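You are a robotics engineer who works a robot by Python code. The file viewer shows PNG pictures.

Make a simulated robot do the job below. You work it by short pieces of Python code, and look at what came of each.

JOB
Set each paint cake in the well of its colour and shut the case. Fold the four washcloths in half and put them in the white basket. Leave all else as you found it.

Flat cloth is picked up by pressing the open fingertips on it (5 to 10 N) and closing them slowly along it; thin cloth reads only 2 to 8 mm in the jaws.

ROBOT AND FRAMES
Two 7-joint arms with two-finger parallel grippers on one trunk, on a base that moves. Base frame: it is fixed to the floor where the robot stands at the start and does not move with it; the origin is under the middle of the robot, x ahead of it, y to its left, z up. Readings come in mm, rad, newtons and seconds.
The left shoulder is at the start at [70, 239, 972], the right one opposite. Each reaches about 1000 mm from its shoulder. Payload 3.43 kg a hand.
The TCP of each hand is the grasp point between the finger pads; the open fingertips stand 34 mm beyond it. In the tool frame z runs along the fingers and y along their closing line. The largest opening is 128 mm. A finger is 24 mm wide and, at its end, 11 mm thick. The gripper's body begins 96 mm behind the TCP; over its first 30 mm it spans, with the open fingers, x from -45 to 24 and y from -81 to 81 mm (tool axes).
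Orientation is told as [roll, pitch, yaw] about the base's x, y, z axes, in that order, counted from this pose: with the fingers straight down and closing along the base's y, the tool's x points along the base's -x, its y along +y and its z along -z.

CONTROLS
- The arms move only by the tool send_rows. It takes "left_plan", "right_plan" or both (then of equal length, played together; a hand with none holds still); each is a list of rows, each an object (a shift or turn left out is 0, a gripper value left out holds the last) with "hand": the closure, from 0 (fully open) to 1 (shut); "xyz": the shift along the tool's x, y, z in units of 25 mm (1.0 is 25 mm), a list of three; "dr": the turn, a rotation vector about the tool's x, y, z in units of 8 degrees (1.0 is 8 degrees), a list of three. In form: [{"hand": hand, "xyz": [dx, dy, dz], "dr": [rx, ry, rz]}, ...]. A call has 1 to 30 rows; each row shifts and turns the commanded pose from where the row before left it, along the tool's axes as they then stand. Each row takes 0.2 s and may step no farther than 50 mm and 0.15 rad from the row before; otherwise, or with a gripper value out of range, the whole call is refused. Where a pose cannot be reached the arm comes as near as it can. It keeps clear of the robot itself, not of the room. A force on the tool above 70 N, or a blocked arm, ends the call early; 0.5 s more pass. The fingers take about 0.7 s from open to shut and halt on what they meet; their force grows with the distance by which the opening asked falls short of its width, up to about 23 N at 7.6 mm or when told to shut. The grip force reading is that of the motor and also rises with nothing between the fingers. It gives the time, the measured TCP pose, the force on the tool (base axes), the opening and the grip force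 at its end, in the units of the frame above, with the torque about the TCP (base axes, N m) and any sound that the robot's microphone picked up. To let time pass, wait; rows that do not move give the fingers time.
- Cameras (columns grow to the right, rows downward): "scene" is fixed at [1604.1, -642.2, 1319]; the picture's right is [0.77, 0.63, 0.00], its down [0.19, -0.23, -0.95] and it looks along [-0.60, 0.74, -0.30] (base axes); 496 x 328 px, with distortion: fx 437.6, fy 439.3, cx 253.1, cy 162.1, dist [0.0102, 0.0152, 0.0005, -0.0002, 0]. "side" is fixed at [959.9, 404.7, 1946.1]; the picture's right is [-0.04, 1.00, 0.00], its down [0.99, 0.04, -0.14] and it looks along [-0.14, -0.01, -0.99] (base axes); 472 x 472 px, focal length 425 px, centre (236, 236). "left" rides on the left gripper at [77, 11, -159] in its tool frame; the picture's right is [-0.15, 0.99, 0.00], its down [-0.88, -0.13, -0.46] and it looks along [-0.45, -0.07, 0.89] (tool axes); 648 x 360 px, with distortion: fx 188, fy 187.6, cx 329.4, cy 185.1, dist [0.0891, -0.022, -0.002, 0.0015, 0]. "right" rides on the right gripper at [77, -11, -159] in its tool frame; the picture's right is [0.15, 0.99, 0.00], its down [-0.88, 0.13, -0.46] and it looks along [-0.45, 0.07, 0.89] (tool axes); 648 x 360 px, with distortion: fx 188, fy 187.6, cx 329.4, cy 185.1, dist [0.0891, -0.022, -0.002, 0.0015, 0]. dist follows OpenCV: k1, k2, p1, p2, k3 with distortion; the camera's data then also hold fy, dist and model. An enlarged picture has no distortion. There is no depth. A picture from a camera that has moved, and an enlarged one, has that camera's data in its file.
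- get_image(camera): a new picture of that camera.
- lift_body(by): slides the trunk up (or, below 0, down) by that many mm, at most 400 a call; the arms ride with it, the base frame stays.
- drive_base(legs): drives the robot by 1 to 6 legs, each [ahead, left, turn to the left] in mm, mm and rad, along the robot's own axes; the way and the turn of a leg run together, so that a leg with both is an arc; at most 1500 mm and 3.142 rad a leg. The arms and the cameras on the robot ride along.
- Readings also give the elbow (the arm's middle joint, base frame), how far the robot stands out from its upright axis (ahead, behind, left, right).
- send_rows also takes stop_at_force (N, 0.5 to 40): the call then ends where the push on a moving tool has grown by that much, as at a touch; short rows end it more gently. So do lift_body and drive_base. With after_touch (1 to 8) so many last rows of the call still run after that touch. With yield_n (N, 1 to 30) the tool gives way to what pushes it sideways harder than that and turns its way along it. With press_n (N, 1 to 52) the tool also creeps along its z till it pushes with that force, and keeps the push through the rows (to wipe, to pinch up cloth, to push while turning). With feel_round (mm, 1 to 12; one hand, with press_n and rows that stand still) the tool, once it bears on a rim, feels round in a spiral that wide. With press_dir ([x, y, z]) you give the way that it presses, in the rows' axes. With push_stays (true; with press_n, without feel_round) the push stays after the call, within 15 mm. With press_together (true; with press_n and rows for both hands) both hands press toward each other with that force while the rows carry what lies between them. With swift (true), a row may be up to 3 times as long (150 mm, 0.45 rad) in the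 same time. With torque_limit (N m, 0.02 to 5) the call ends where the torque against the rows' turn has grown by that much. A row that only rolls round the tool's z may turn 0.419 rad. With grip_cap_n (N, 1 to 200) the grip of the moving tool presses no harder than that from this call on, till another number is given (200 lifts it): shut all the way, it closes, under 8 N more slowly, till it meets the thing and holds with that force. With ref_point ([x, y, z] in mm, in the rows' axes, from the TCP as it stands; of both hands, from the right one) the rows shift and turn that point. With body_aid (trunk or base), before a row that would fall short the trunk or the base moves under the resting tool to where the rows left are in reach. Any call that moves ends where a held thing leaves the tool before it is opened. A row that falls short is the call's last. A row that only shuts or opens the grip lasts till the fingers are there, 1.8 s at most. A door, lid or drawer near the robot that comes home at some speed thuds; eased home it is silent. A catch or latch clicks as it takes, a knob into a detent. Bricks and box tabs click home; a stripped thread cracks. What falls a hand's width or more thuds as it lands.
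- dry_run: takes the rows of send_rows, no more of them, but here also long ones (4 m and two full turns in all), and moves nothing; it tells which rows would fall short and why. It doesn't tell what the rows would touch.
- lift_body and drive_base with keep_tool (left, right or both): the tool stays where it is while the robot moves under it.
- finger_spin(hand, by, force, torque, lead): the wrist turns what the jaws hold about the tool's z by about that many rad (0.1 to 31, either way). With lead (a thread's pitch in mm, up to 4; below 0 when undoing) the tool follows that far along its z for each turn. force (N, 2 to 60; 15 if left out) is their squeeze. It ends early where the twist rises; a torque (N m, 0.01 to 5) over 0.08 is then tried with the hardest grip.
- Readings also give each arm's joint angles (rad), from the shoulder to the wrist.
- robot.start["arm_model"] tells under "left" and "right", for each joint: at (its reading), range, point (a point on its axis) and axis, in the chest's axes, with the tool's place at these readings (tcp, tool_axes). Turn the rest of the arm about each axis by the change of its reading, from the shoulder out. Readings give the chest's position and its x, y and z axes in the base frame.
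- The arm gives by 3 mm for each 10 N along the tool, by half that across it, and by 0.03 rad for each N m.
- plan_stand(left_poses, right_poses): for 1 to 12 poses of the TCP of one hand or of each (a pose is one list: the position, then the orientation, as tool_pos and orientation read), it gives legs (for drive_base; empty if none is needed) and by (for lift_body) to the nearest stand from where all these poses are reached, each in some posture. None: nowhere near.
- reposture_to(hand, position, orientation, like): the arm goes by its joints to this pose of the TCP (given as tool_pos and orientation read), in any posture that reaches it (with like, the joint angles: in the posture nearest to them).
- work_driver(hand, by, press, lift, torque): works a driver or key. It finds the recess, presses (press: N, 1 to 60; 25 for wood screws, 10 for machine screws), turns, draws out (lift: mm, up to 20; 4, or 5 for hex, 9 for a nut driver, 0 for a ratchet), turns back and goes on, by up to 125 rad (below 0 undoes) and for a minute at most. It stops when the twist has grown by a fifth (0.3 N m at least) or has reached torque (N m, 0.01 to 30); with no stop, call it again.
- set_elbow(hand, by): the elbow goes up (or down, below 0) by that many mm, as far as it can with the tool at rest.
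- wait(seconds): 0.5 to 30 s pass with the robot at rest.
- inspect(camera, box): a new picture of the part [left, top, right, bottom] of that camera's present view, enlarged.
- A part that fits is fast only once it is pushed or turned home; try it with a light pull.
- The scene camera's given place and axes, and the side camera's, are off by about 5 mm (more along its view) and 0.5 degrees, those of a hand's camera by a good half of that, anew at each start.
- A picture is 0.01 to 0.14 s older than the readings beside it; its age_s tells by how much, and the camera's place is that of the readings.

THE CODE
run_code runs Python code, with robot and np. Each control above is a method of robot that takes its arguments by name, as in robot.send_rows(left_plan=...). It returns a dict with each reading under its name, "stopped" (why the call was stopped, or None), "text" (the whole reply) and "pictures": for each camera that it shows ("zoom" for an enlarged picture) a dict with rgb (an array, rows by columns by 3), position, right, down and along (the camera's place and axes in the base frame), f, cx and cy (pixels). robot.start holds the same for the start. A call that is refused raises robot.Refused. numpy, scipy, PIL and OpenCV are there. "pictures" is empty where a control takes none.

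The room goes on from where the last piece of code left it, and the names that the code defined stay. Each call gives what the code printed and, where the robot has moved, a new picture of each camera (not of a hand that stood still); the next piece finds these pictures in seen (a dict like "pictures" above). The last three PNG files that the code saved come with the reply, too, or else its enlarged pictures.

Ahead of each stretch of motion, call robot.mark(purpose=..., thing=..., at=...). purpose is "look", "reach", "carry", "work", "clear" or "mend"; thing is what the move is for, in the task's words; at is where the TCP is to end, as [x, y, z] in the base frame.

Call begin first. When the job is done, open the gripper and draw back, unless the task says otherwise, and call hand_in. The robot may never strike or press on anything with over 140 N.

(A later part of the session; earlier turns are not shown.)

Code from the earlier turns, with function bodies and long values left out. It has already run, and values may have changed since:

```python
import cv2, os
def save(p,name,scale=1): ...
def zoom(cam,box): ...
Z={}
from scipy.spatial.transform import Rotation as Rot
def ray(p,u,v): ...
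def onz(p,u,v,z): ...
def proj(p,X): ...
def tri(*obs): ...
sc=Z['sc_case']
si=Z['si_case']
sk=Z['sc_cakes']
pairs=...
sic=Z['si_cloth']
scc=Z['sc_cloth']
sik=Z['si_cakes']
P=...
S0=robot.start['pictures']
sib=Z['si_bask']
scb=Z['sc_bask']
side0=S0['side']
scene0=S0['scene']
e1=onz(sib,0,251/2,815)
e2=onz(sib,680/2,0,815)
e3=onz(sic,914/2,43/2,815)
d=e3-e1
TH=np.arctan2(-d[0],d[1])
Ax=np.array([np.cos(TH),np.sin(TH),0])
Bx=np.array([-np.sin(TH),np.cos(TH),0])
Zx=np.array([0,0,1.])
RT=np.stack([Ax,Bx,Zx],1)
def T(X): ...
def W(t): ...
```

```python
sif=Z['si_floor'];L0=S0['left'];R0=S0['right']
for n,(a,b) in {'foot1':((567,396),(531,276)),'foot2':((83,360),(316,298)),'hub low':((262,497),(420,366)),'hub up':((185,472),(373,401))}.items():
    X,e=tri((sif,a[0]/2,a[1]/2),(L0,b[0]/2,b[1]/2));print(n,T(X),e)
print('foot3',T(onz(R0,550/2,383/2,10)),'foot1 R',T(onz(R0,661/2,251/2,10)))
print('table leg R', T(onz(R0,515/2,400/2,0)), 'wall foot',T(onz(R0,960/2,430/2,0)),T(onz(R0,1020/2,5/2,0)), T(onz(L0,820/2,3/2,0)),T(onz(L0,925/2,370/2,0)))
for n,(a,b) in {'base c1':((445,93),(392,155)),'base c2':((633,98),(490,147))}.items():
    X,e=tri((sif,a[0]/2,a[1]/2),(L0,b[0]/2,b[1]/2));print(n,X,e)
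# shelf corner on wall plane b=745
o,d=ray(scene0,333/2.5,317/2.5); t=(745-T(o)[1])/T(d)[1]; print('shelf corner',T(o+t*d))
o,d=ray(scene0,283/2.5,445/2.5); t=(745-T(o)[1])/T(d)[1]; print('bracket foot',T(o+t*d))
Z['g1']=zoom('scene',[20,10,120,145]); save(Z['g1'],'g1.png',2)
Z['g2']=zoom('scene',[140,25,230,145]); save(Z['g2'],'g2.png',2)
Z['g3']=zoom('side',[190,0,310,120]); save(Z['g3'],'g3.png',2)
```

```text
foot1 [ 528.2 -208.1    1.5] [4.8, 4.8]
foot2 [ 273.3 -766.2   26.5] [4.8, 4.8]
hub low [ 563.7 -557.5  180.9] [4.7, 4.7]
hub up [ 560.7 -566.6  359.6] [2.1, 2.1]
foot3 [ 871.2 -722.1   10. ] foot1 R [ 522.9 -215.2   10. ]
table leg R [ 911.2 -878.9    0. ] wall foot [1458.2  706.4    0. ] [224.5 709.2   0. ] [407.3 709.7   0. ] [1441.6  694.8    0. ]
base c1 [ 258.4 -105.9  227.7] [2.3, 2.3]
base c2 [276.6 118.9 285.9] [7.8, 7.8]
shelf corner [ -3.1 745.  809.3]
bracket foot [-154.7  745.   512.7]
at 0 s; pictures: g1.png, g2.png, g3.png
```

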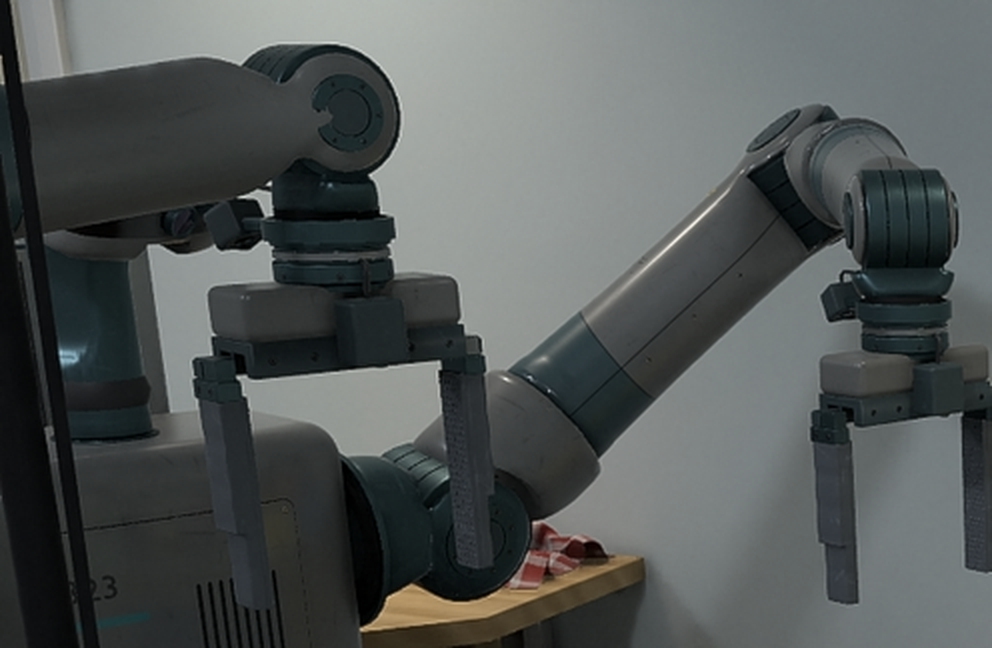

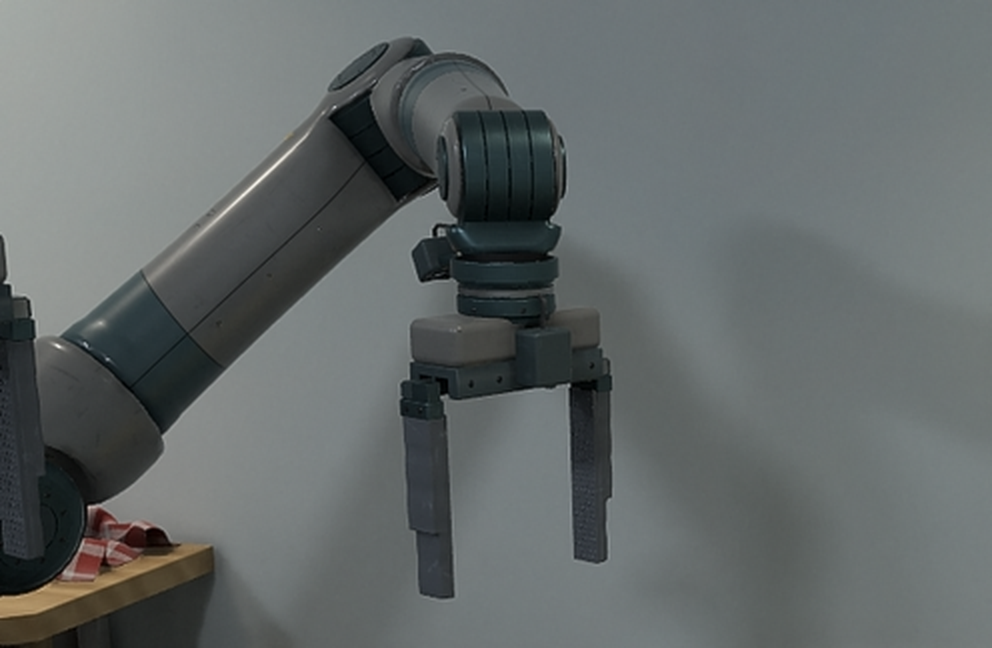

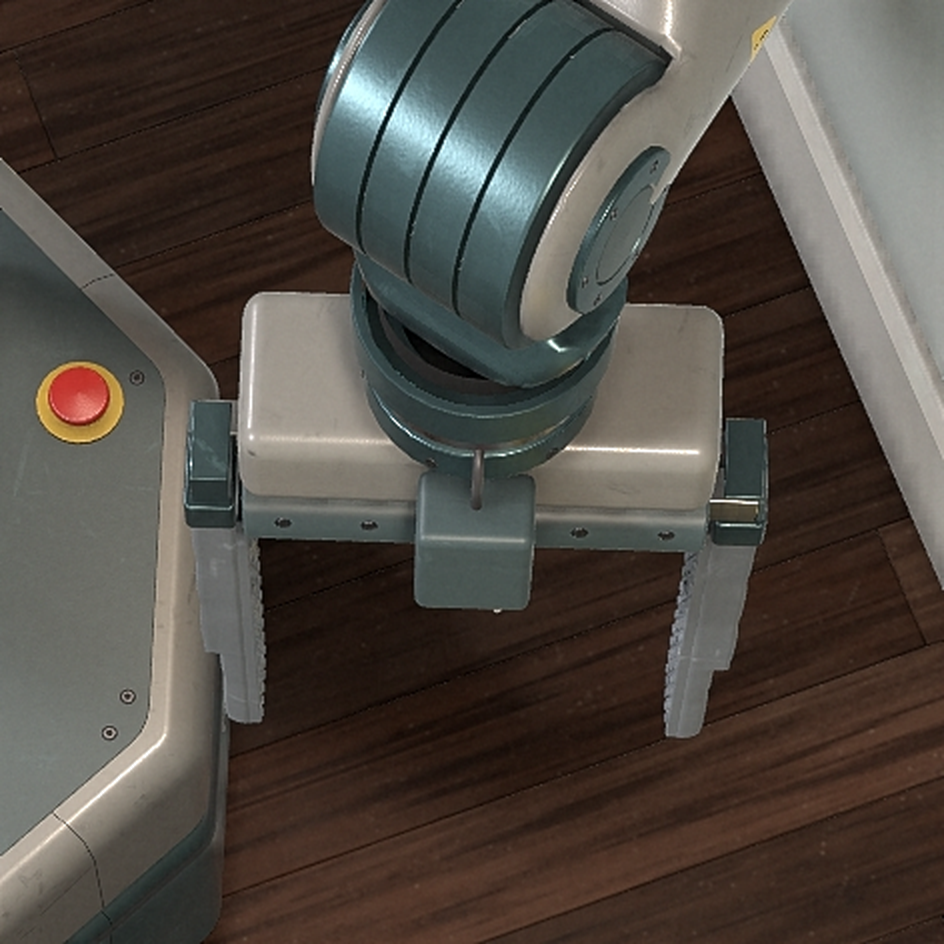

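```python
from scipy.optimize import least_squares
AM=robot.start['arm_model']
RZ0=np.diag([-1.,1,-1])
def ori2R(o): return Rot.from_euler('xyz',o).as_matrix()@RZ0
def R2ori(R): return Rot.from_matrix(R@RZ0.T).as_euler('xyz')
def rv(v): return Rot.from_rotvec(v).as_matrix()
def fk(h,q):
    m=AM[h];R=np.eye(3);t=np.zeros(3);pts=[]
    for i in range(7):
        p=np.array(m['point'][i]);a=np.array(m['axis'][i]);a=a/np.linalg.norm(a)
        pts.append(R@p+t)
        Ri=rv(a*(q[i]-m['at'][i]));ti=p-Ri@p
        t=R@ti+t;R=R@Ri
    Rt=np.array(m['tool_axes']).T
    return R@np.array(m['tcp'])+t,R@Rt,np.array(pts)
def chestT(a,b,hd,z):  # chest pose in the table frame
    return np.array([a,b,z]),rv([0,0,np.radians(hd)])
def ik(h,ch,p,R,q0,elb=None,w=0.5,we=0.02):
    cp,cR=ch; pl=cR.T@(np.asarray(p)-cp);Rl=cR.T@R
    rg=np.array(AM[h]['range']);q0=np.clip(q0,rg[:,0]+.02,rg[:,1]-.02)
    def res(q):
        t,Rt,pts=fk(h,q)
        r=[t-pl,300*Rot.from_matrix(Rl.T@Rt).as_rotvec(),w*(q-q0)]
        if elb is not None: r.append(we*(cR@pts[3]+cp-elb))
        return np.concatenate(r)
    s=least_squares(res,q0,bounds=(rg[:,0]+.01,rg[:,1]-.01),max_nfev=80)
    t,Rt,pts=fk(h,s.x)
    return s.x,float(np.linalg.norm(s.fun[:6])),pts@cR.T+cp
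def RTool(yaw=0,lean_a=0,lean_b=0):
    # table frame; lean_a>0: wrist toward +a ; lean_b>0: wrist toward +b
    return rv([0,np.radians(lean_a),0])@rv([-np.radians(lean_b),0,0])@rv([0,0,np.radians(yaw)])@RZ0
np.set_printoptions(precision=2,suppress=True,linewidth=170)
qR0=np.array(AM['right']['at']);qL0=np.array(AM['left']['at'])
print(fk('left',qR0)[0],fk('left',qR0)[2][3]); print(fk('left',qR0)[1]); print(fk('right',qR0)[0],fk('right',qR0)[2][3]);print(fk('right',qR0)[1])
for h in('left','right'):
    t,R,p=fk(h,np.zeros(7));print(h,t,p,R)
# base outline
for uv in [(88,85),(91,45),(120,118),(131,125),(175,126),(216,93),(217,48)]: print(onz(side0,*uv,255))
print(onz(sif,485/2,170/2,30),onz(sif,665/2,175/2,30))
print('drawer bottom',[T(ray(L0,1180/2,290/2)[0]+ray(L0,1180/2,290/2)[1]*((895-T(ray(L0,1180/2,290/2)[0])[0])/T(ray(L0,1180/2,290/2)[1])[0]))])
```

```text
[435.77  22.86  89.09] [392.94 351.81 256.77]
[[-1. -0.  0.]
 [-0.  1. -0.]
 [-0. -0. -1.]]
[435.8 -25.7  88.9] [ 392.9 -355.1  255.8]
[[-1.  0.  0.]
 [ 0.  1.  0.]
 [-0.  0. -1.]]
left [   70.     239.31 -1000.18] [[  67.    162.      0.8 ]
 [  67.    238.1     0.9 ]
 [  67.42  238.23 -127.64]
 [ 100.94  238.61 -427.45]
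 [  68.61  238.76 -535.31]
 [  69.27  238.93 -764.18]
 [  69.47  239.1  -819.18]] [[-1. -0.  0.]
 [-0.  1.  0.]
 [-0.  0. -1.]]
right [   69.97  -239.44 -1000.85] [[  67.   -164.6     0.3 ]
 [  67.   -240.7     0.2 ]
 [  67.39 -240.54 -128.35]
 [ 100.94 -240.19 -428.14]
 [  68.58 -240.01 -535.95]
 [  69.29 -239.81 -764.85]
 [  69.49 -239.7  -819.85]] [[-1.  0.  0.]
 [ 0.  1.  0.]
 [-0.  0. -1.]]
[  97.04 -256.22  255.  ]
[ -85.88 -259.46  255.  ]
[ 238.49 -109.39  255.  ]
[267.39 -61.1  255.  ]
[264.64 122.78 255.  ]
[111.93 287.17 255.  ]
[-93.   282.12 255.  ]
[ 282.05 -102.98   30.  ] [279.74 130.06  30.  ]
drawer bottom [array([895.  , 670.53, 701.18])]
at 0 s; pictures: none, as the robot has not moved
```

```python
rng=np.random.default_rng(0)
def margin(h,q):
    rg=np.array(AM[h]['range']);return np.minimum(q-rg[:,0],rg[:,1]-q).min()
def scan(h,ch,p,R,n=25):
    rg=np.array(AM[h]['range']);out=[]
    for i in range(n):
        q0=rng.uniform(rg[:,0],rg[:,1])
        q,e,pts=ik(h,ch,p,R,q0,w=0.05)
        if e<1: out.append((q,pts[3],margin(h,q)))
    out.sort(key=lambda x:x[1][2])
    return out
ch=chestT(660,170,0,1200)
for name,h,p,R in [('cake','right',[1050,-50,870],RTool(0)),('pink','right',[1358,-110,868],RTool(0,20)),('blueL','left',[1040,660,849],RTool(90))]:
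    print(name)
    for q,e,m in scan(h,ch,p,R,30): print('  ',q,e.round(),round(m,2))
```

```text
cake
   [ 0.75  0.77 -0.91  2.44  1.21 -2.    1.39] [ 965. -351.  977.] 0.01
   [ 0.75  0.77 -0.91  2.44  1.21 -2.    1.39] [ 965. -351.  977.] 0.01
   [ 0.75  0.77 -0.91  2.44  1.21 -2.    1.39] [ 965. -351.  977.] 0.01
   [ 0.75  0.77 -0.91  2.44 -1.93  2.   -1.75] [ 965. -351.  977.] 0.01
   [ 0.93  0.85 -1.14  2.44  1.25 -1.83  1.45] [ 981. -372. 1029.] 0.08
   [ 1.07  0.88 -1.31  2.44  1.27 -1.72  1.49] [ 992. -381. 1066.] 0.08
   [ 1.08  0.88 -1.32  2.44 -1.87  1.71 -1.65] [ 993. -381. 1068.] 0.08
   [ 1.14  0.89 -1.39  2.44 -1.87  1.67 -1.64] [ 997. -383. 1082.] 0.08
   [-1.11  2.56  0.59  2.44 -1.87  0.83 -1.37] [1067. -293. 1341.] 0.01
   [-1.11  2.56  0.59  2.44  1.27 -0.83  1.77] [1067. -293. 1341.] 0.01
   [-1.11  2.56  0.59  2.44  1.27 -0.83  1.77] [1067. -293. 1341.] 0.01
   [-1.11  2.56  0.59  2.44  1.27 -0.83  1.77] [1067. -293. 1341.] 0.01
pink
   [ 1.2  -0.27  0.98  0.88  1.98  2.    2.63] [1126.   17. 1068.] 0.01
   [ 1.2   0.38 -0.99  0.88  1.16 -2.    0.4 ] [1115. -205. 1072.] 0.01
   [ 1.23  0.39 -1.05  0.88  1.22 -1.97  0.41] [1115. -209. 1079.] 0.04
   [ 1.28  0.42 -1.2   0.88 -1.79  1.91 -2.71] [1118. -216. 1095.] 0.1
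   [ 1.31 -0.32  1.3   0.88  1.7   1.86  2.59] [1133.   33. 1103.] 0.08
   [ 1.3   0.42 -1.28  0.88  1.42 -1.87  0.44] [1119. -219. 1104.] 0.13
   [ 1.38 -0.33  1.49  0.88 -1.61 -1.77 -0.56] [1137.   37. 1127.] 0.07
   [ 1.42 -0.33  1.6   0.88  1.45  1.73  2.59] [1138.   37. 1140.] 0.07
   [ 1.44  0.44 -1.64  0.88  1.71 -1.72  0.44] [1125. -223. 1147.] 0.29
   [ 1.53  0.42 -1.89  0.88 -1.23  1.61 -2.72] [1130. -218. 1176.] 0.28
   [ 1.55  0.42 -1.94  0.88  1.95 -1.59  0.41] [1131. -216. 1181.] 0.41
   [ 1.6   0.4  -2.07  0.88  2.06 -1.54  0.39] [1133. -210. 1196.] 0.47
   [ 1.61 -0.27  2.13  0.88  0.99  1.5   2.67] [1147.   19. 1203.] 0.13
   [ 1.64 -0.26  2.22  0.88  0.92  1.47  2.69] [1148.   13. 1212.] 0.15
   [ 1.69  0.33 -2.37  0.88 -0.83  1.43 -2.83] [1139. -189. 1225.] 0.17
   [ 1.68 -0.22  2.35  0.88  0.79  1.42  2.74] [1150.    1. 1226.] 0.18
   [ 1.7   0.32 -2.41  0.88 -0.79  1.42 -2.85] [1140. -185. 1229.] 0.16
   [ 1.73 -0.17  2.54  0.88 -2.53 -1.36 -0.34] [1151.  -17. 1242.] 0.03
   [ 1.73 -0.16  2.56  0.88  0.59  1.35  2.81] [1151.  -19. 1243.] 0.01
   [ 1.73 -0.16  2.56  0.88  0.59  1.35  2.81] [1151.  -19. 1243.] 0.01
blueL
   [-0.07  0.96  0.2   2.18  1.11 -2.    2.  ] [743. 763. 959.] 0.01
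   [-0.07  0.96  0.2   2.18  1.11 -2.    2.  ] [743. 763. 959.] 0.01
   [ 0.94 -0.21  1.3   2.18 -1.11 -2.   -0.21] [1077.  348.  959.] 0.01
   [-0.07  0.96  0.2   2.18 -2.03  1.99 -1.14] [743. 764. 960.] 0.01
   [ 0.96 -0.22  1.31  2.18 -1.12 -1.98 -0.22] [1081.  346.  965.] 0.03
   [-0.09  1.01  0.18  2.18  1.14 -1.94  2.03] [741. 774. 976.] 0.07
   [ 1.05 -0.24  1.41  2.18 -1.17 -1.88 -0.27] [1098.  339.  996.] 0.13
   [ 1.31 -0.25  1.67  2.18 -1.27 -1.59 -0.38] [1136.  336. 1090.] 0.16
   [ 1.36 -0.24  1.72  2.18  1.85  1.53  2.75] [1141.  338. 1108.] 0.16
   [ 0.13  1.51 -0.44  2.18 -1.8   1.36 -0.91] [ 762.  835. 1164.] 0.33
   [ 0.39  1.53 -0.72  2.18 -1.8   1.32 -0.91] [ 765.  835. 1174.] 0.33
   [ 1.54 -0.19  1.91  2.18  1.79  1.31  2.69] [1153.  356. 1180.] 0.21
   [ 1.07  1.54 -1.43  2.18 -1.79  1.29 -0.9 ] [ 768.  835. 1184.] 0.33
   [ 1.32  1.54 -1.68  2.18 -1.79  1.28 -0.9 ] [ 769.  835. 1187.] 0.33
   [ 1.48  1.54 -1.85  2.18 -1.79  1.28 -0.9 ] [ 770.  835. 1189.] 0.33
   [ 1.89  1.53 -2.26  2.18 -1.78  1.26 -0.89] [ 772.  835. 1194.] 0.3
   [-0.57  1.78  0.05  2.18 -1.74  1.04 -0.84] [ 804.  827. 1261.] 0.33
   [1.91 0.02 2.29 2.18 1.69 0.79 2.59] [1137.  442. 1325.] 0.28
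   [-0.59  1.99 -0.1   2.18  1.45 -0.79  2.34] [ 848.  801. 1325.] 0.33
   [-0.64  2.15 -0.19  2.18  1.49 -0.59  2.37] [ 889.  770. 1367.] 0.33
   [-0.69  2.28 -0.26  2.18 -1.63  0.42 -0.74] [ 925.  737. 1394.] 0.28
   [-0.7   2.3  -0.27  2.18  1.52 -0.39  2.4 ] [ 930.  732. 1397.] 0.26
   [-0.77  2.46 -0.35  2.18 -1.59  0.19 -0.71] [ 975.  685. 1416.] 0.1
   [-0.81  2.56 -0.41  2.18 -1.56  0.06 -0.71] [1001.  656. 1421.] 0.01
   [-0.81  2.56 -0.41  2.18  1.58 -0.06  2.43] [1001.  656. 1421.] 0.01
at 0 s; pictures: none, as the robot has not moved
```

```python
r=robot.dry_run(left_plan=[{'xyz':[-4,-6,0]}])
print(r)
def poseW(pt,Rt): return list(map(float,W(pt)))+list(map(float,R2ori(RT@Rt)))
r=robot.plan_stand(left_poses=[poseW([1200,-335,870],RTool(90,-20))],right_poses=[poseW([1200,-505,870],RTool(90,-20))])
print(r)
import inspect as _i
print([m for m in dir(robot) if not m.startswith('_')])
```

```text
{'stopped': None, 'text': 'every row is in reach', 'every row is in reach': '', 'pictures': {}}
{'stopped': None, 'text': 'legs: [[750.0, 375.0, 0.0]]\nby: 100.0', 'legs': [[750.0, 375.0, 0.0]], 'by': 100.0, 'pictures': {}}
['Refused', 'start']
at 0 s; pictures: scene, side
```

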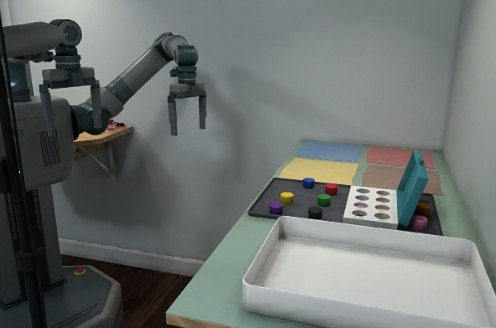

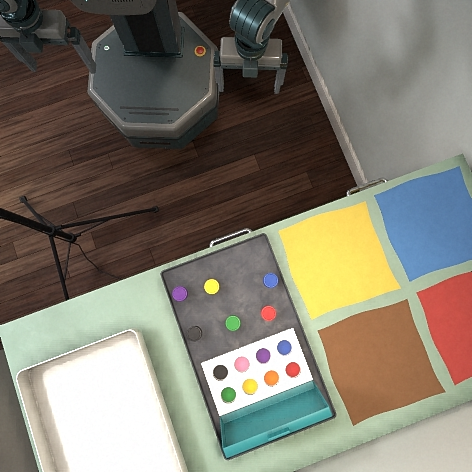

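```python
def swivel(h,ch,p,R,q0,angs):
    # elbow at given angle from straight up, positive = outward
    cp,cR=ch;s=1 if h=='left' else -1
    S=cp+cR@np.array([67,s*239.,0]);Wr=np.asarray(p)-236*R[:,2]
    u=Wr-S;D=np.linalg.norm(u);u/=D
    if D>768: return [('far',round(D))]
    x=(429.6**2-338**2+D**2)/(2*D);r=np.sqrt(max(429.6**2-x*x,0))
    up=np.array([0,0,1.])-u*u[2];up/=np.linalg.norm(up);o=s*np.cross(up,u)
    out=[];q=q0
    for a in angs:
        E=S+u*x+r*(np.cos(np.radians(a))*up+np.sin(np.radians(a))*o)
        q,e,pts=ik(h,ch,p,R,q,elb=E,w=0.05,we=0.05)
        out.append((a,q.round(2),round(e,1),pts[3].round(),round(margin(h,q),2),round(D)))
    return out
qA=np.array([1.8,.6,-1.8,1.5,1.9,-1.3,0.])
for name,ch,pl,pr,R in [
 ('yellow',chestT(560,200,0,1170),[1040,380,849],[1040,210,849],RTool(90)),
 ('blue',chestT(520,260,25,1170),[1040,660,849],[1040,490,849],RTool(90)),
 ('red',chestT(680,250,20,1170),[1320,660,849],[1320,490,849],RTool(90)),
 ('basket far',chestT(680,120,-37,1170),[1260,-335,860],[1260,-505,860],RTool(90,-25)),
 ('basket near',chestT(680,120,-37,1170),[1100,-335,860],[1100,-505,860],RTool(90,-25))]:
    print(name)
    for h,p in(('left',pl),('right',pr)):
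        for x in swivel(h,ch,p,R,qA,[90,60,40,25]): print('  ',h,*x)
```

```text
yellow
   left 90 [ 1.39  0.75 -1.61  2.16  1.38 -1.51  2.99] 0.0 [ 957.  707. 1111.] 0.01 426
   left 60 [ 1.54  0.74 -1.8   2.15  1.43 -1.37  2.99] 3.6 [ 965.  703. 1156.] 0.01 426
   left 40 [ 2.08  0.42 -2.56  2.14  1.66 -0.7   2.99] 6.9 [ 988.  597. 1341.] 0.01 426
   left 25 [ 2.08  0.42 -2.56  2.14  1.66 -0.71  2.99] 6.9 [ 988.  596. 1341.] 0.01 426
   right 90 [ 1.44  0.28 -1.67  1.95  1.41 -1.5   0.11] 0.0 [1044. -127. 1115.] 0.51 490
   right 60 [ 1.81  0.16 -2.11  1.95  1.63 -1.02  0.13] 0.0 [1046.  -80. 1258.] 0.46 490
   right 40 [ 2.01 -0.   -2.37  1.95  1.83 -0.71  0.07] 0.0 [1024.  -18. 1334.] 0.2 490
   right 25 [ 2.14 -0.15 -2.54  1.95  2.07 -0.49 -0.09] 0.0 [ 996.   40. 1374.] 0.03 490
blue
   left 90 [ 1.44  0.52 -1.6   1.58  1.45 -1.48  2.21] 0.0 [ 751.  833. 1119.] 0.53 588
   left 60 [ 1.78  0.42 -2.16  1.58  1.79 -1.07  2.19] 0.0 [ 777.  807. 1240.] 0.4 588
   left 40 [ 1.95  0.27 -2.49  1.58  2.08 -0.82  2.07] 0.0 [ 801.  757. 1304.] 0.07 588
   left 25 [ 1.98  0.23 -2.56  1.58  2.15 -0.77  2.03] 0.1 [ 806.  744. 1315.] 0.01 588
   right 90 [ 1.45  0.3  -1.64  1.7   1.44 -1.49  0.27] 0.0 [1100.  159. 1118.] 0.52 557
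   right 60 [ 1.79  0.2  -2.12  1.7   1.75 -1.05  0.26] 0.0 [1086.  197. 1247.] 0.45 557
   right 40 [ 1.97  0.05 -2.4   1.7   2.01 -0.78  0.15] 0.0 [1048.  242. 1315.] 0.16 557
   right 25 [ 2.05 -0.06 -2.56  1.7   2.23 -0.63  0.02] 0.0 [1018.  274. 1345.] 0.01 557
red
   left 90 [ 1.45  0.39 -1.58  1.12  1.49 -1.47  1.97] 0.0 [ 998.  759. 1121.] 0.54 684
   left 60 [ 1.7   0.32 -2.13  1.12  1.93 -1.17  1.92] 0.0 [1015.  739. 1207.] 0.43 684
   left 40 [ 1.82  0.21 -2.47  1.12  2.27 -0.99  1.8 ] 0.0 [1029.  703. 1253.] 0.09 684
   left 25 [ 1.85  0.17 -2.56  1.12  2.36 -0.95  1.76] 0.1 [1034.  691. 1262.] 0.01 684
   right 90 [ 1.46  0.15 -1.62  1.2   1.49 -1.47 -0.16] 0.0 [1236.  165. 1121.] 0.54 669
   right 60 [ 1.71  0.07 -2.1   1.2   1.91 -1.15 -0.2 ] 0.0 [1228.  191. 1213.] 0.46 669
   right 40 [ 1.84 -0.04 -2.41  1.2   2.25 -0.96 -0.32] 0.0 [1205.  226. 1263.] 0.16 669
   right 25 [ 1.89 -0.11 -2.56  1.2   2.44 -0.88 -0.42] 0.0 [1189.  248. 1281.] 0.01 669
basket far
   left 90 [ 1.75 -0.28 -2.56  0.75  2.17 -1.12  2.99] 62.4 [1120.  -82. 1216.] 0.01 675
   left 60 [ 1.75 -0.28 -2.56  0.76  2.17 -1.11  2.99] 62.4 [1120.  -82. 1216.] 0.01 675
   left 40 [ 1.75 -0.28 -2.56  0.76  2.17 -1.11  2.99] 62.4 [1120.  -81. 1217.] 0.01 675
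   left 25 [ 1.75 -0.28 -2.56  0.76  2.17 -1.11  2.99] 62.4 [1120.  -82. 1217.] 0.01 675
   right 90 [ 1.43  0.41 -1.58  1.03  1.5  -1.02 -1.59] 0.0 [ 827. -466. 1115.] 0.81 700
   right 60 [ 1.67  0.34 -2.14  1.03  1.99 -0.74 -1.66] 0.0 [ 848. -455. 1193.] 0.43 700
   right 40 [ 1.78  0.24 -2.49  1.03  2.43 -0.59 -1.84] 0.0 [ 872. -429. 1234.] 0.08 700
   right 25 [ 1.8   0.21 -2.56  1.03  2.53 -0.56 -1.9 ] 0.1 [ 878. -422. 1241.] 0.01 700
basket near
   left 90 [ 1.92 -0.39 -2.56  1.03  2.41 -1.05  2.99] 121.6 [1068. -100. 1278.] 0.01 625
   left 60 [ 1.92 -0.39 -2.56  1.03  2.41 -1.05  2.99] 121.6 [1068. -100. 1279.] 0.01 625
   left 40 [ 1.92 -0.39 -2.56  1.03  2.41 -1.04  2.99] 121.6 [1068. -100. 1279.] 0.01 625
   left 25 [ 1.92 -0.39 -2.56  1.03  2.41 -1.04  2.99] 121.6 [1068. -100. 1279.] 0.01 625
   right 90 [ 1.38  0.81 -1.54  1.63  1.35 -1.04 -1.37] 0.0 [ 665. -531. 1112.] 0.89 577
   right 60 [ 1.82  0.7  -2.25  1.63  1.64 -0.62 -1.33] 0.0 [ 704. -521. 1235.] 0.31 577
   right 40 [ 1.97  0.57 -2.56  1.63  1.88 -0.41 -1.41] 0.0 [ 740. -497. 1289.] 0.01 577
   right 25 [ 1.97  0.57 -2.56  1.63  1.88 -0.41 -1.41] 0.2 [ 740. -497. 1289.] 0.01 577
at 0 s; pictures: none, as the robot has not moved
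```

```python
from scipy.spatial.transform import Slerp
ST=dict(robot.start); LOG=[]
def upd(r,show=True):
    for k,v in r.items():
        if k not in('pictures','text','stopped'): ST[k]=v
    LOG.append({k:v for k,v in r.items() if k!='pictures'})
    if show:
        print('t',r.get('time_s'),'stopped:',r.get('stopped'))
        for h in('left','right'):
            if h+'_tool_pos' in r and (show is True or show==h):
                p,R=pose(h)
                print(' ',h,p.round(1),'z',R[:,2].round(3),'x',R[:,0].round(3),'F',T(r[h+'_ft_force']).round(1),'w',r[h+'_gripper_width'],'gf',r[h+'_gripper_force'],'elb',T(r[h+'_elbow']).round(),'q',np.round(r[h+'_joint angles'],2))
        for line in r['text'].split('\n'):
            if not line.startswith(('left_','right_','time_s','trunk travel','robot x','stands out','chest')): print('  >',line)
    return r
def pose(h): return T(ST[h+'_tool_pos']),RT.T@ori2R(ST[h+'_orientation'])
def basepose():
    x,y,hd=ST['robot x, y, heading'];p=T([x,y,0]);return p[0],p[1],np.degrees(hd-TH)
def chest_now(): return T(ST['chest position']),RT.T@np.array(ST['chest axes']).T
def mark(purpose,thing,at): robot.mark(purpose=purpose,thing=thing,at=[float(x) for x in W(at)])
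def dense(p0,R0,wps,blend):
    P=[np.array(p0,float)]+[np.array(w[0],float) for w in wps];Rs=[R0]+[w[1] for w in wps]
    n=len(P);L=[max(np.linalg.norm(P[i+1]-P[i]),1e-6) for i in range(n-1)]
    U=np.linspace(0,n-1,200*(n-1)+1)
    def lin(u):
        i=min(int(u),n-2);return P[i]+(P[i+1]-P[i])*(u-i)
    X=np.array([lin(u) for u in U])
    for i in range(1,n-1):
        b=blend[i-1] if np.ndim(blend) else blend
        f0=min(b/L[i-1],.5 if i>1 else .9);f1=min(b/L[i],.5 if i<n-2 else .9)
        if b<=0: continue
        A=lin(i-f0);C=lin(i+f1)
        for k,u in enumerate(U):
            if i-f0<u<i+f1:
                t=.5*(u-(i-f0))/f0 if u<i else .5+.5*(u-i)/f1
                X[k]=(1-t)**2*A+2*t*(1-t)*P[i]+t*t*C
    Q=Slerp(np.arange(n),Rot.from_matrix(np.array(Rs)))(U)
    return U,X,Q
def timing(costs,ease=2.5,n=None):
    s=np.concatenate([[0],np.cumsum(costs)]);S=s[-1]
    n=n or int(np.ceil(S+ease-1e-6)); n=max(n,2)
    v=np.array([min(1,(i+.6)/ease,(n-i-.5)/ease) for i in range(n)]);c=np.cumsum(v)/v.sum()*S
    return np.minimum(np.searchsorted(s+np.arange(len(s))*1e-9,c-1e-9),len(s)-1)
def cost(X,Q,v,w):
    return np.maximum(np.linalg.norm(np.diff(X,axis=0),axis=1)/v,(Q[:-1].inv()*Q[1:]).magnitude()/w)
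def torows(p,R,poses,hands=None):
    rows=[]
    for i,(p1,R1) in enumerate(poses):
        row={'xyz':[float(x) for x in R.T@(p1-p)/25],'dr':[float(x) for x in Rot.from_matrix(R.T@R1).as_rotvec()/np.radians(8)]}
        if hands is not None and hands[i] is not None: row['hand']=float(hands[i])
        rows.append(row);p,R=p1,R1
    return rows
def clos(w): return float(np.clip(1-w/128.,0,1))
def plan(h,wps,v=42,w=.13,blend=30,ease=2.5,start=None):
    p,R=start or pose(h);U,X,Q=dense(p,R,wps,blend)
    idx=timing(cost(X,Q,v,w),ease);idx[-1]=len(U)-1
    return [(X[i],Q[i].as_matrix()) for i in idx],U[idx]
def go(h,wps,v=42,w=.13,blend=30,ease=2.5,width=None,width_from=0,hold=0,show=None,**kw):
    poses,u=plan(h,wps,v,w,blend,ease)
    hands=[clos(width) if (width is not None and x>=width_from) else None for x in u]
    rows=torows(*pose(h),poses,hands)+[{'xyz':[0,0,0]}]*hold
    for i in range(0,len(rows),30):
        r=upd(robot.send_rows(**{h+'_plan':rows[i:i+30]},**kw),h if show is None else show)
        if r['stopped']: break
    return r
qD=np.array([.8,.2,-.3,1.5,.3,-1.6,0.])
ch=chestT(560,185,0,1350)
for x in swivel('left',ch,[1120,415,1020],RTool(90,-35),qD,[180,160,140]): print('L',*x)
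for p in ([1096,-29,1000],[1096,-29,870],[979,-131,870],[979,-131,910],[1259,-101,880],[1259,73,910],[1030,100,910]):
    print(p)
    for x in swivel('right',ch,p,RTool(0),qD,[160,140,120,100]): print('  R',*x)
```

```text
L 180 [ 0.27 -0.01 -0.02  2.29 -0.01 -1.96  1.59] 0.0 [775. 420. 948.] 0.05 383
L 160 [ 0.31  0.27 -0.24  2.29  0.19 -1.93  1.95] 0.0 [785. 530. 966.] 0.08 383
L 140 [ 0.42  0.53 -0.49  2.29  0.37 -1.83  2.3 ] 0.0 [ 807.  627. 1018.] 0.17 383
[1096, -29, 1000]
  R 160 [ 0.8   0.6  -0.81  1.97  1.05 -2.    1.01] 0.6 [ 905. -279. 1111.] 0.01 483
  R 140 [ 0.8   0.6  -0.81  1.97  1.06 -2.    1.01] 0.3 [ 905. -279. 1111.] 0.01 483
  R 120 [ 0.86  0.65 -0.91  1.97  1.11 -1.92  1.05] 0.0 [ 912. -293. 1133.] 0.08 483
  R 100 [ 1.17  0.76 -1.35  1.97  1.28 -1.63  1.17] 0.0 [ 936. -327. 1226.] 0.38 483
[1096, -29, 870]
  R 160 [ 0.42  0.36 -0.48  1.81  0.55 -2.    0.59] 0.4 [ 822. -191.  992.] 0.01 529
  R 140 [ 0.48  0.44 -0.6   1.81  0.65 -1.93  0.69] 0.0 [ 833. -220. 1011.] 0.07 529
  R 120 [ 0.67  0.61 -0.95  1.81  0.89 -1.72  0.91] 0.0 [ 870. -279. 1075.] 0.28 529
  R 100 [ 0.95  0.71 -1.37  1.81  1.07 -1.47  1.08] 0.0 [ 913. -309. 1155.] 0.53 529
[979, -131, 870]
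  R 160 [ 0.1   0.57 -0.26  2.13  0.64 -2.    0.54] 0.7 [ 697. -279.  990.] 0.01 435
  R 140 [ 0.11  0.57 -0.27  2.13  0.64 -2.    0.55] 0.1 [ 698. -280.  991.] 0.01 435
  R 120 [ 0.23  0.8  -0.55  2.13  0.82 -1.79  0.79] 0.0 [ 727. -350. 1054.] 0.22 435
  R 100 [ 0.54  0.99 -1.02  2.13  0.95 -1.53  1.  ] 0.0 [ 775. -399. 1137.] 0.38 435
[979, -131, 910]
  R 160 [ 0.2   0.69 -0.36  2.2   0.81 -2.    0.72] 0.7 [ 725. -321. 1026.] 0.01 414
  R 140 [ 0.2   0.7  -0.37  2.2   0.81 -2.    0.72] 0.3 [ 726. -321. 1027.] 0.01 414
  R 120 [ 0.29  0.83 -0.54  2.2   0.9  -1.86  0.84] 0.0 [ 742. -359. 1068.] 0.14 414
  R 100 [ 0.61  1.02 -1.02  2.2   1.03 -1.59  1.04] 0.0 [ 783. -407. 1158.] 0.31 414
[1259, -101, 880]
  R 160 [ 0.72  0.21 -0.25  1.17  0.33 -1.84  0.14] 0.0 [ 928. -138. 1055.] 0.16 676
  R 140 [ 0.79  0.37 -0.58  1.17  0.65 -1.74  0.34] 0.0 [ 935. -194. 1085.] 0.27 676
  R 120 [ 0.92  0.49 -0.94  1.17  0.95 -1.59  0.49] 0.0 [ 949. -236. 1130.] 0.42 676
  R 100 [ 1.1   0.57 -1.33  1.17  1.21 -1.4   0.59] 0.0 [ 968. -259. 1185.] 0.61 676
[1259, 73, 910]
  R 160 [ 0.79  0.02 -0.45  1.17  0.35 -1.89  0.42] 0.0 [ 954.  -51. 1071.] 0.12 676
  R 140 [ 0.89  0.16 -0.76  1.17  0.67 -1.78  0.61] 0.0 [ 974. -103. 1101.] 0.23 676
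  R 120 [ 1.03  0.26 -1.1   1.17  0.97 -1.63  0.76] 0.0 [ 996. -139. 1146.] 0.38 676
  R 100 [ 1.2   0.31 -1.45  1.17  1.24 -1.43  0.85] 0.0 [1018. -157. 1202.] 0.57 676
[1030, 100, 910]
  R 160 [ 0.62  0.36 -0.94  1.99  0.77 -2.    1.16] 0.6 [ 882. -180. 1027.] 0.01 477
  R 140 [ 0.62  0.36 -0.94  1.99  0.78 -2.    1.16] 0.1 [ 882. -180. 1028.] 0.01 477
  R 120 [ 0.8   0.45 -1.19  1.99  0.94 -1.82  1.32] 0.0 [ 923. -215. 1083.] 0.19 477
  R 100 [ 1.09  0.5  -1.56  1.99  1.1  -1.54  1.49] 0.0 [ 974. -233. 1170.] 0.46 477
at 0 s; pictures: none, as the robot has not moved
```

```python
ch=chestT(560,185,0,1350)
qLp=swivel('left',ch,[1190,415,1010],RTool(90,-35),qD,[170])[0];print(qLp)
qLp=qLp[1]
qRp=swivel('right',ch,[1096,-29,960],RTool(0),qD,[105])[0];print(qRp);qRp=qRp[1]
ch0=chestT(0,0,-22.75,1350)
for h,c,qa,qb in(('left',ch0,qL0,qLp),('right',ch,qR0,qRp)):
    for s in np.linspace(0,1,9):
        t,R,pts=fk(h,qa+(qb-qa)*s);print(h,(c[1]@t+c[0]).round(),'elb',(c[1]@pts[3]+c[0]).round(),'wr',(c[1]@pts[5]+c[0]).round())
```

```text
(170, array([ 0.38,  0.13, -0.13,  2.07,  0.1 , -1.83,  1.75]), 0.0, array([818., 473., 969.]), np.float64(0.17), 452)
(105, array([ 1.01,  0.73, -1.24,  1.93,  1.17, -1.66,  1.12]), 0.0, array([ 921., -318., 1179.]), np.float64(0.35), 494)
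left [ 555.  212. 1361.] elb [ 345.  478. 1610.] wr [ 553.  212. 1597.]
left [ 594.  277. 1311.] elb [ 346.  540. 1516.] wr [ 569.  288. 1545.]
left [ 625.  317. 1243.] elb [ 348.  573. 1410.] wr [ 580.  336. 1474.]
left [ 650.  327. 1168.] elb [ 351.  572. 1299.] wr [ 588.  351. 1395.]
left [ 669.  303. 1095.] elb [ 355.  539. 1193.] wr [ 593.  333. 1317.]
left [ 683.  249. 1035.] elb [ 360.  476. 1101.] wr [ 594.  283. 1251.]
left [689. 169. 997.] elb [ 362.  388. 1029.] wr [ 588.  209. 1206.]
left [686.  73. 986.] elb [359. 282. 984.] wr [ 573.  118. 1189.]
left [ 671.  -29. 1007.] elb [348. 168. 968.] wr [ 546.   23. 1201.]
right [ 996.  159. 1439.] elb [ 953. -170. 1606.] wr [ 995.  158. 1675.]
right [ 958.  243. 1432.] elb [ 982. -190. 1551.] wr [1037.  135. 1627.]
right [ 966.  301. 1480.] elb [1002. -210. 1494.] wr [1073.  112. 1573.]
right [1044.  317. 1522.] elb [1011. -229. 1435.] wr [1100.   88. 1513.]
right [1166.  290. 1501.] elb [1011. -248. 1376.] wr [1118.   64. 1451.]
right [1270.  228. 1393.] elb [1000. -266. 1320.] wr [1127.   41. 1386.]
right [1300.  146. 1226.] elb [ 981. -284. 1267.] wr [1126.   17. 1321.]
right [1232.   57. 1061.] elb [ 954. -301. 1220.] wr [1116.   -6. 1256.]
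right [1096.  -30.  959.] elb [ 921. -318. 1179.] wr [1097.  -30. 1195.]
at 0 s; pictures: none, as the robot has not moved
```

```python
mark('reach','paint cakes',T([442,-23,1437]))
upd(robot.lift_body(by=380))
cp,cR=chest_now();print(cp)
t,R,_=fk('left',qLp);pL=cR@t+cp;RL=cR@R
try:
    mark('clear','left elbow, off the wall',pL)
    upd(robot.reposture_to(hand='left',position=[float(x) for x in W(pL)],orientation=[float(x) for x in R2ori(RT@RL)],like=[float(x) for x in qLp]))
except robot.Refused as e: print('refused',e)
print(ST['stands out'])
```

```text
t 5.2 stopped: None
  left [ 561.8  212.3 1357.8] z [-0. -0. -1.] x [-0.92  0.39  0.  ] F [-0.5 -0.8 -0.1] w 127.9 gf 0.2 elb [ 349.  479. 1610.] q [-0.14  2.21  0.39  2.02  2.22 -1.47  0.59]
  right [ 399.4 -192.6 1436.7] z [-0.  0. -1.] x [-0.92  0.39  0.  ] F [ 0.4  0.4 -0.4] w 127.9 gf 0.1 elb [ 229. -480. 1607.] q [ 2.22  0.35 -1.49  1.79 -0.9   1.71 -1.62]
  > the right forearm leant on something, up to 15 N
[   4.57    0.04 1352.3 ]
t 11.0 stopped: None
  left [ 674.3  -28.5 1006.6] z [ 0.52 -0.22 -0.83] x [-0.39 -0.92 -0.  ] F [0.1 0.1 0.5] w 127.9 gf 0.1 elb [ 431.  293. 1036.] q [ 0.52  0.52 -0.53  2.08  0.4  -1.72  2.25]
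  right [ 399.2 -192.5 1437.8] z [-0.  0. -1.] x [-0.92  0.39  0.  ] F [ 0.5 -0.2 -0.4] w 127.9 gf 0.2 elb [ 229. -479. 1608.] q [ 2.23  0.34 -1.48  1.79 -0.89  1.71 -1.61]
[710.0, 300.0, 520.0, 420.0]
at 11 s; pictures: scene, right, left, side
```

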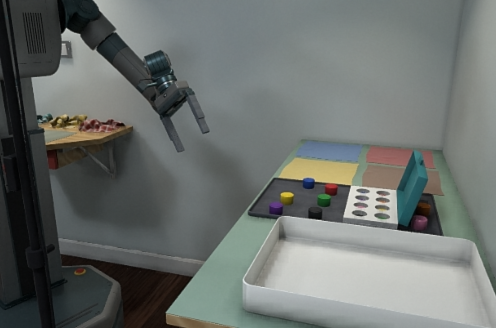

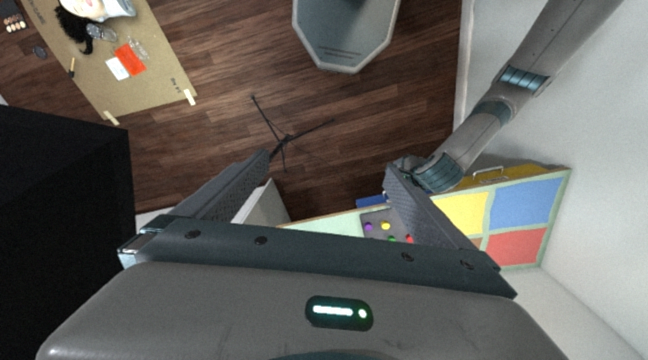

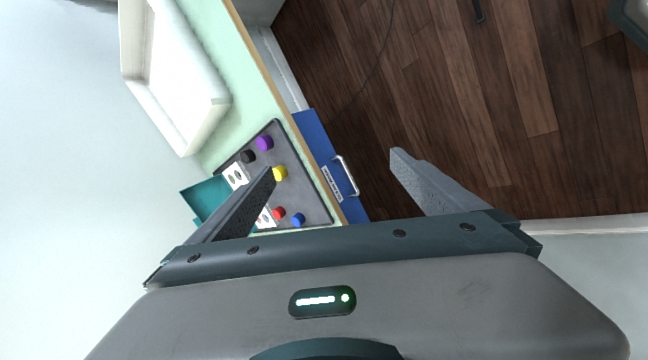

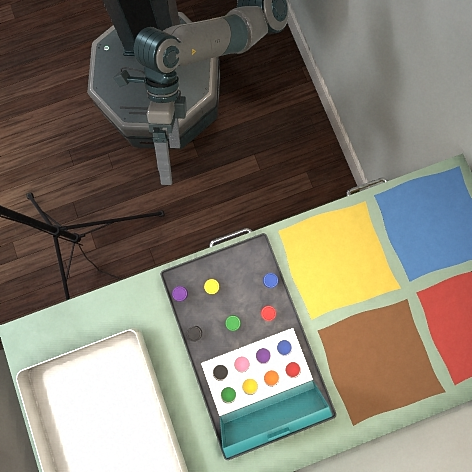

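```python
R1=seen['right'];L1=seen['left'];S1=seen['side'];C1=seen['scene']
save(R1,'r1.png',2)
Z['si_floor1']=zoom('side',[0,100,260,360]); save(Z['si_floor1'],'si_floor1.png',2)
Z['sc_l']=zoom('scene',[0,0,200,328]); save(Z['sc_l'],'sc_l.png',2)
print(T(R1['position']))
```

```text
[ 324.45 -172.71 1597.6 ]
at 11 s; pictures: r1.png, si_floor1.png, sc_l.png
```

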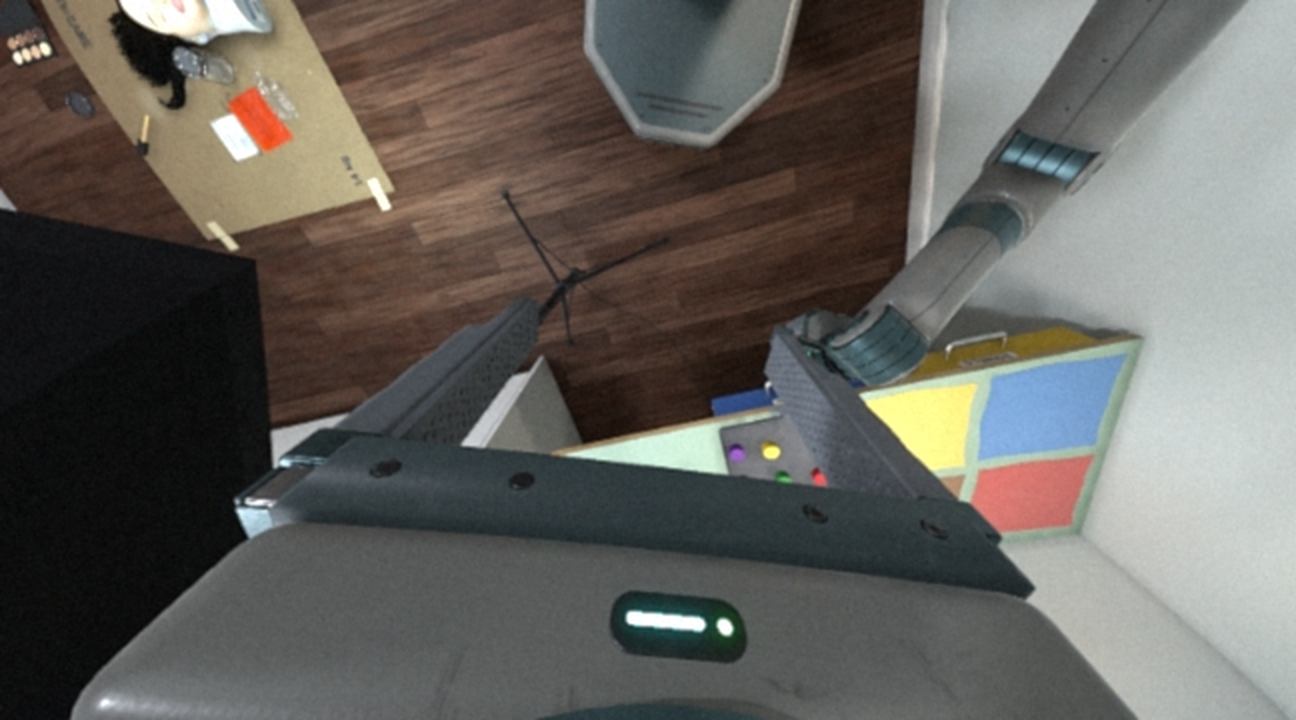

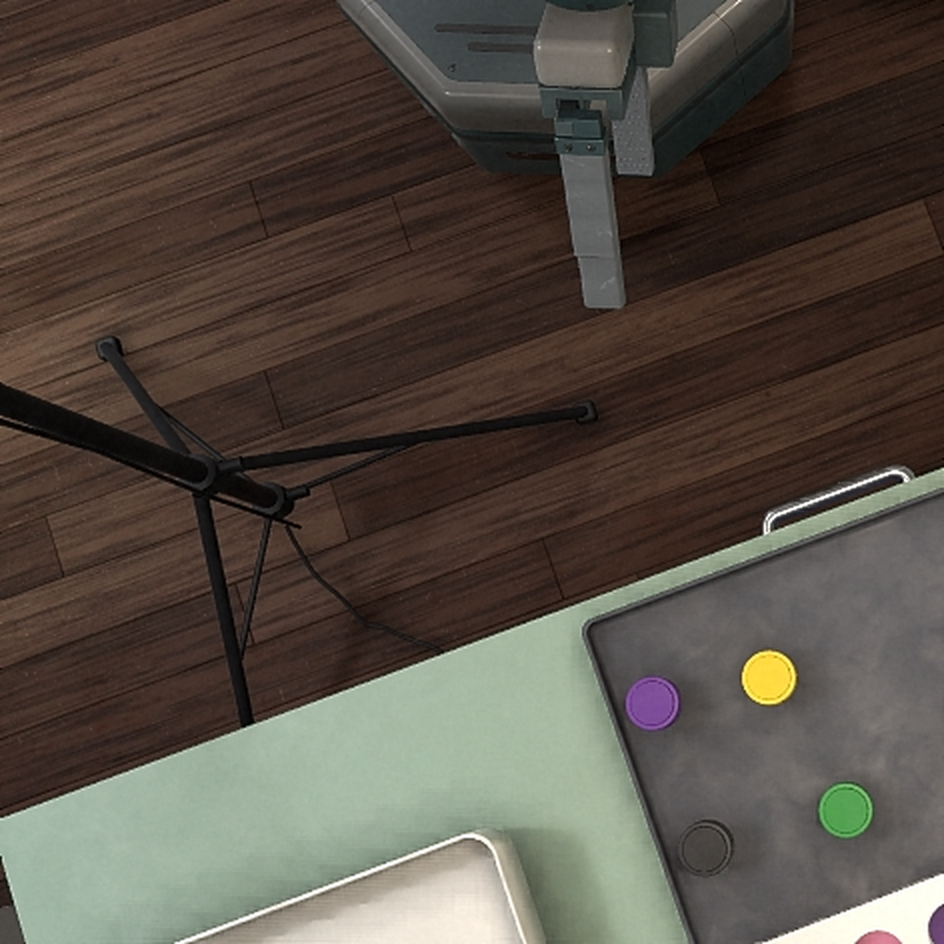

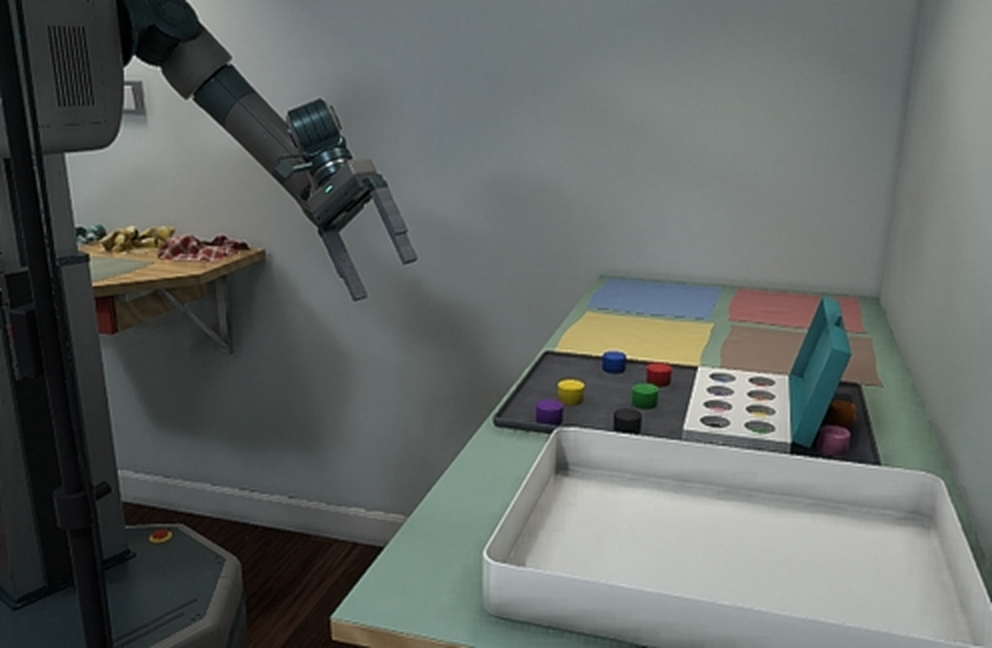

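```python
sif1=Z['si_floor1']
for n,(a,b) in {'foot1':((567,396),(586,411)),'foot2':((83,360),(108,347))}.items():
    print(n,T(onz(sif,a[0]/2,a[1]/2,10)),T(onz(sif1,b[0]/2,b[1]/2,10)))
print('hub',T(onz(sif,262/2,497/2,181)),T(onz(sif1,278/2,498/2,181)),'up',T(onz(sif,185/2,472/2,360)),T(onz(sif1,205/2,472/2,360)))
img=R1['rgb'].astype(float);g=np.clip(img*5,0,255);save(g,'r1b.png',2)
def dT(p,u,v): return T(ray(p,u,v)[1])
c=dT(R1,255/2,260/2);print('corner dir',c)
for n,uv in {'e1':(0,210),'e2':(0,410),'e3':(273,430),'e3b':(270,400)}.items():
    d=dT(R1,uv[0]/2,uv[1]/2);nrm=np.cross(c,d);nrm/=np.linalg.norm(nrm);hd=np.cross(nrm,[0,0,1]);hd/=np.linalg.norm(hd)
    print(n,d,'plane normal',nrm,'horizontal dir in plane',hd)
o=T(R1['position'])
for t in(200,250,300,350,400,450,500):print(t,(o+t*c).round())
zz=zoom('right',[0,60,200,360]);save(np.clip(zz['rgb']*4.,0,255),'r1z.png',2)
```

```text
foot1 [ 534.12 -203.9    10.  ] [ 561.11 -187.53   10.  ]
foot2 [ 271.68 -770.44   10.  ] [ 266.52 -735.49   10.  ]
hub [ 567.91 -554.52  181.  ] [ 575.51 -537.55  181.  ] up [ 562.75 -565.26  360.  ] [ 570.04 -545.77  360.  ]
corner dir [-0.03 -0.71 -0.7 ]
e1 [-0.16 -0.82 -0.55] plane normal [-0.83  0.41 -0.37] horizontal dir in plane [ 0.44  0.9  -0.  ]
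e2 [ 0.06 -0.9  -0.44] plane normal [-0.96 -0.18  0.22] horizontal dir in plane [-0.18  0.98  0.  ]
e3 [ 0.23 -0.77 -0.59] plane normal [-0.43 -0.62  0.65] horizontal dir in plane [-0.82  0.57  0.  ]
e3b [ 0.19 -0.77 -0.61] plane normal [-0.43 -0.62  0.65] horizontal dir in plane [-0.82  0.57  0.  ]
200 [ 318. -315. 1457.]
250 [ 316. -350. 1422.]
300 [ 314. -386. 1387.]
350 [ 313. -421. 1351.]
400 [ 311. -457. 1316.]
450 [ 309. -492. 1281.]
500 [ 307. -528. 1246.]
at 11 s; pictures: r1b.png, r1z.png
```

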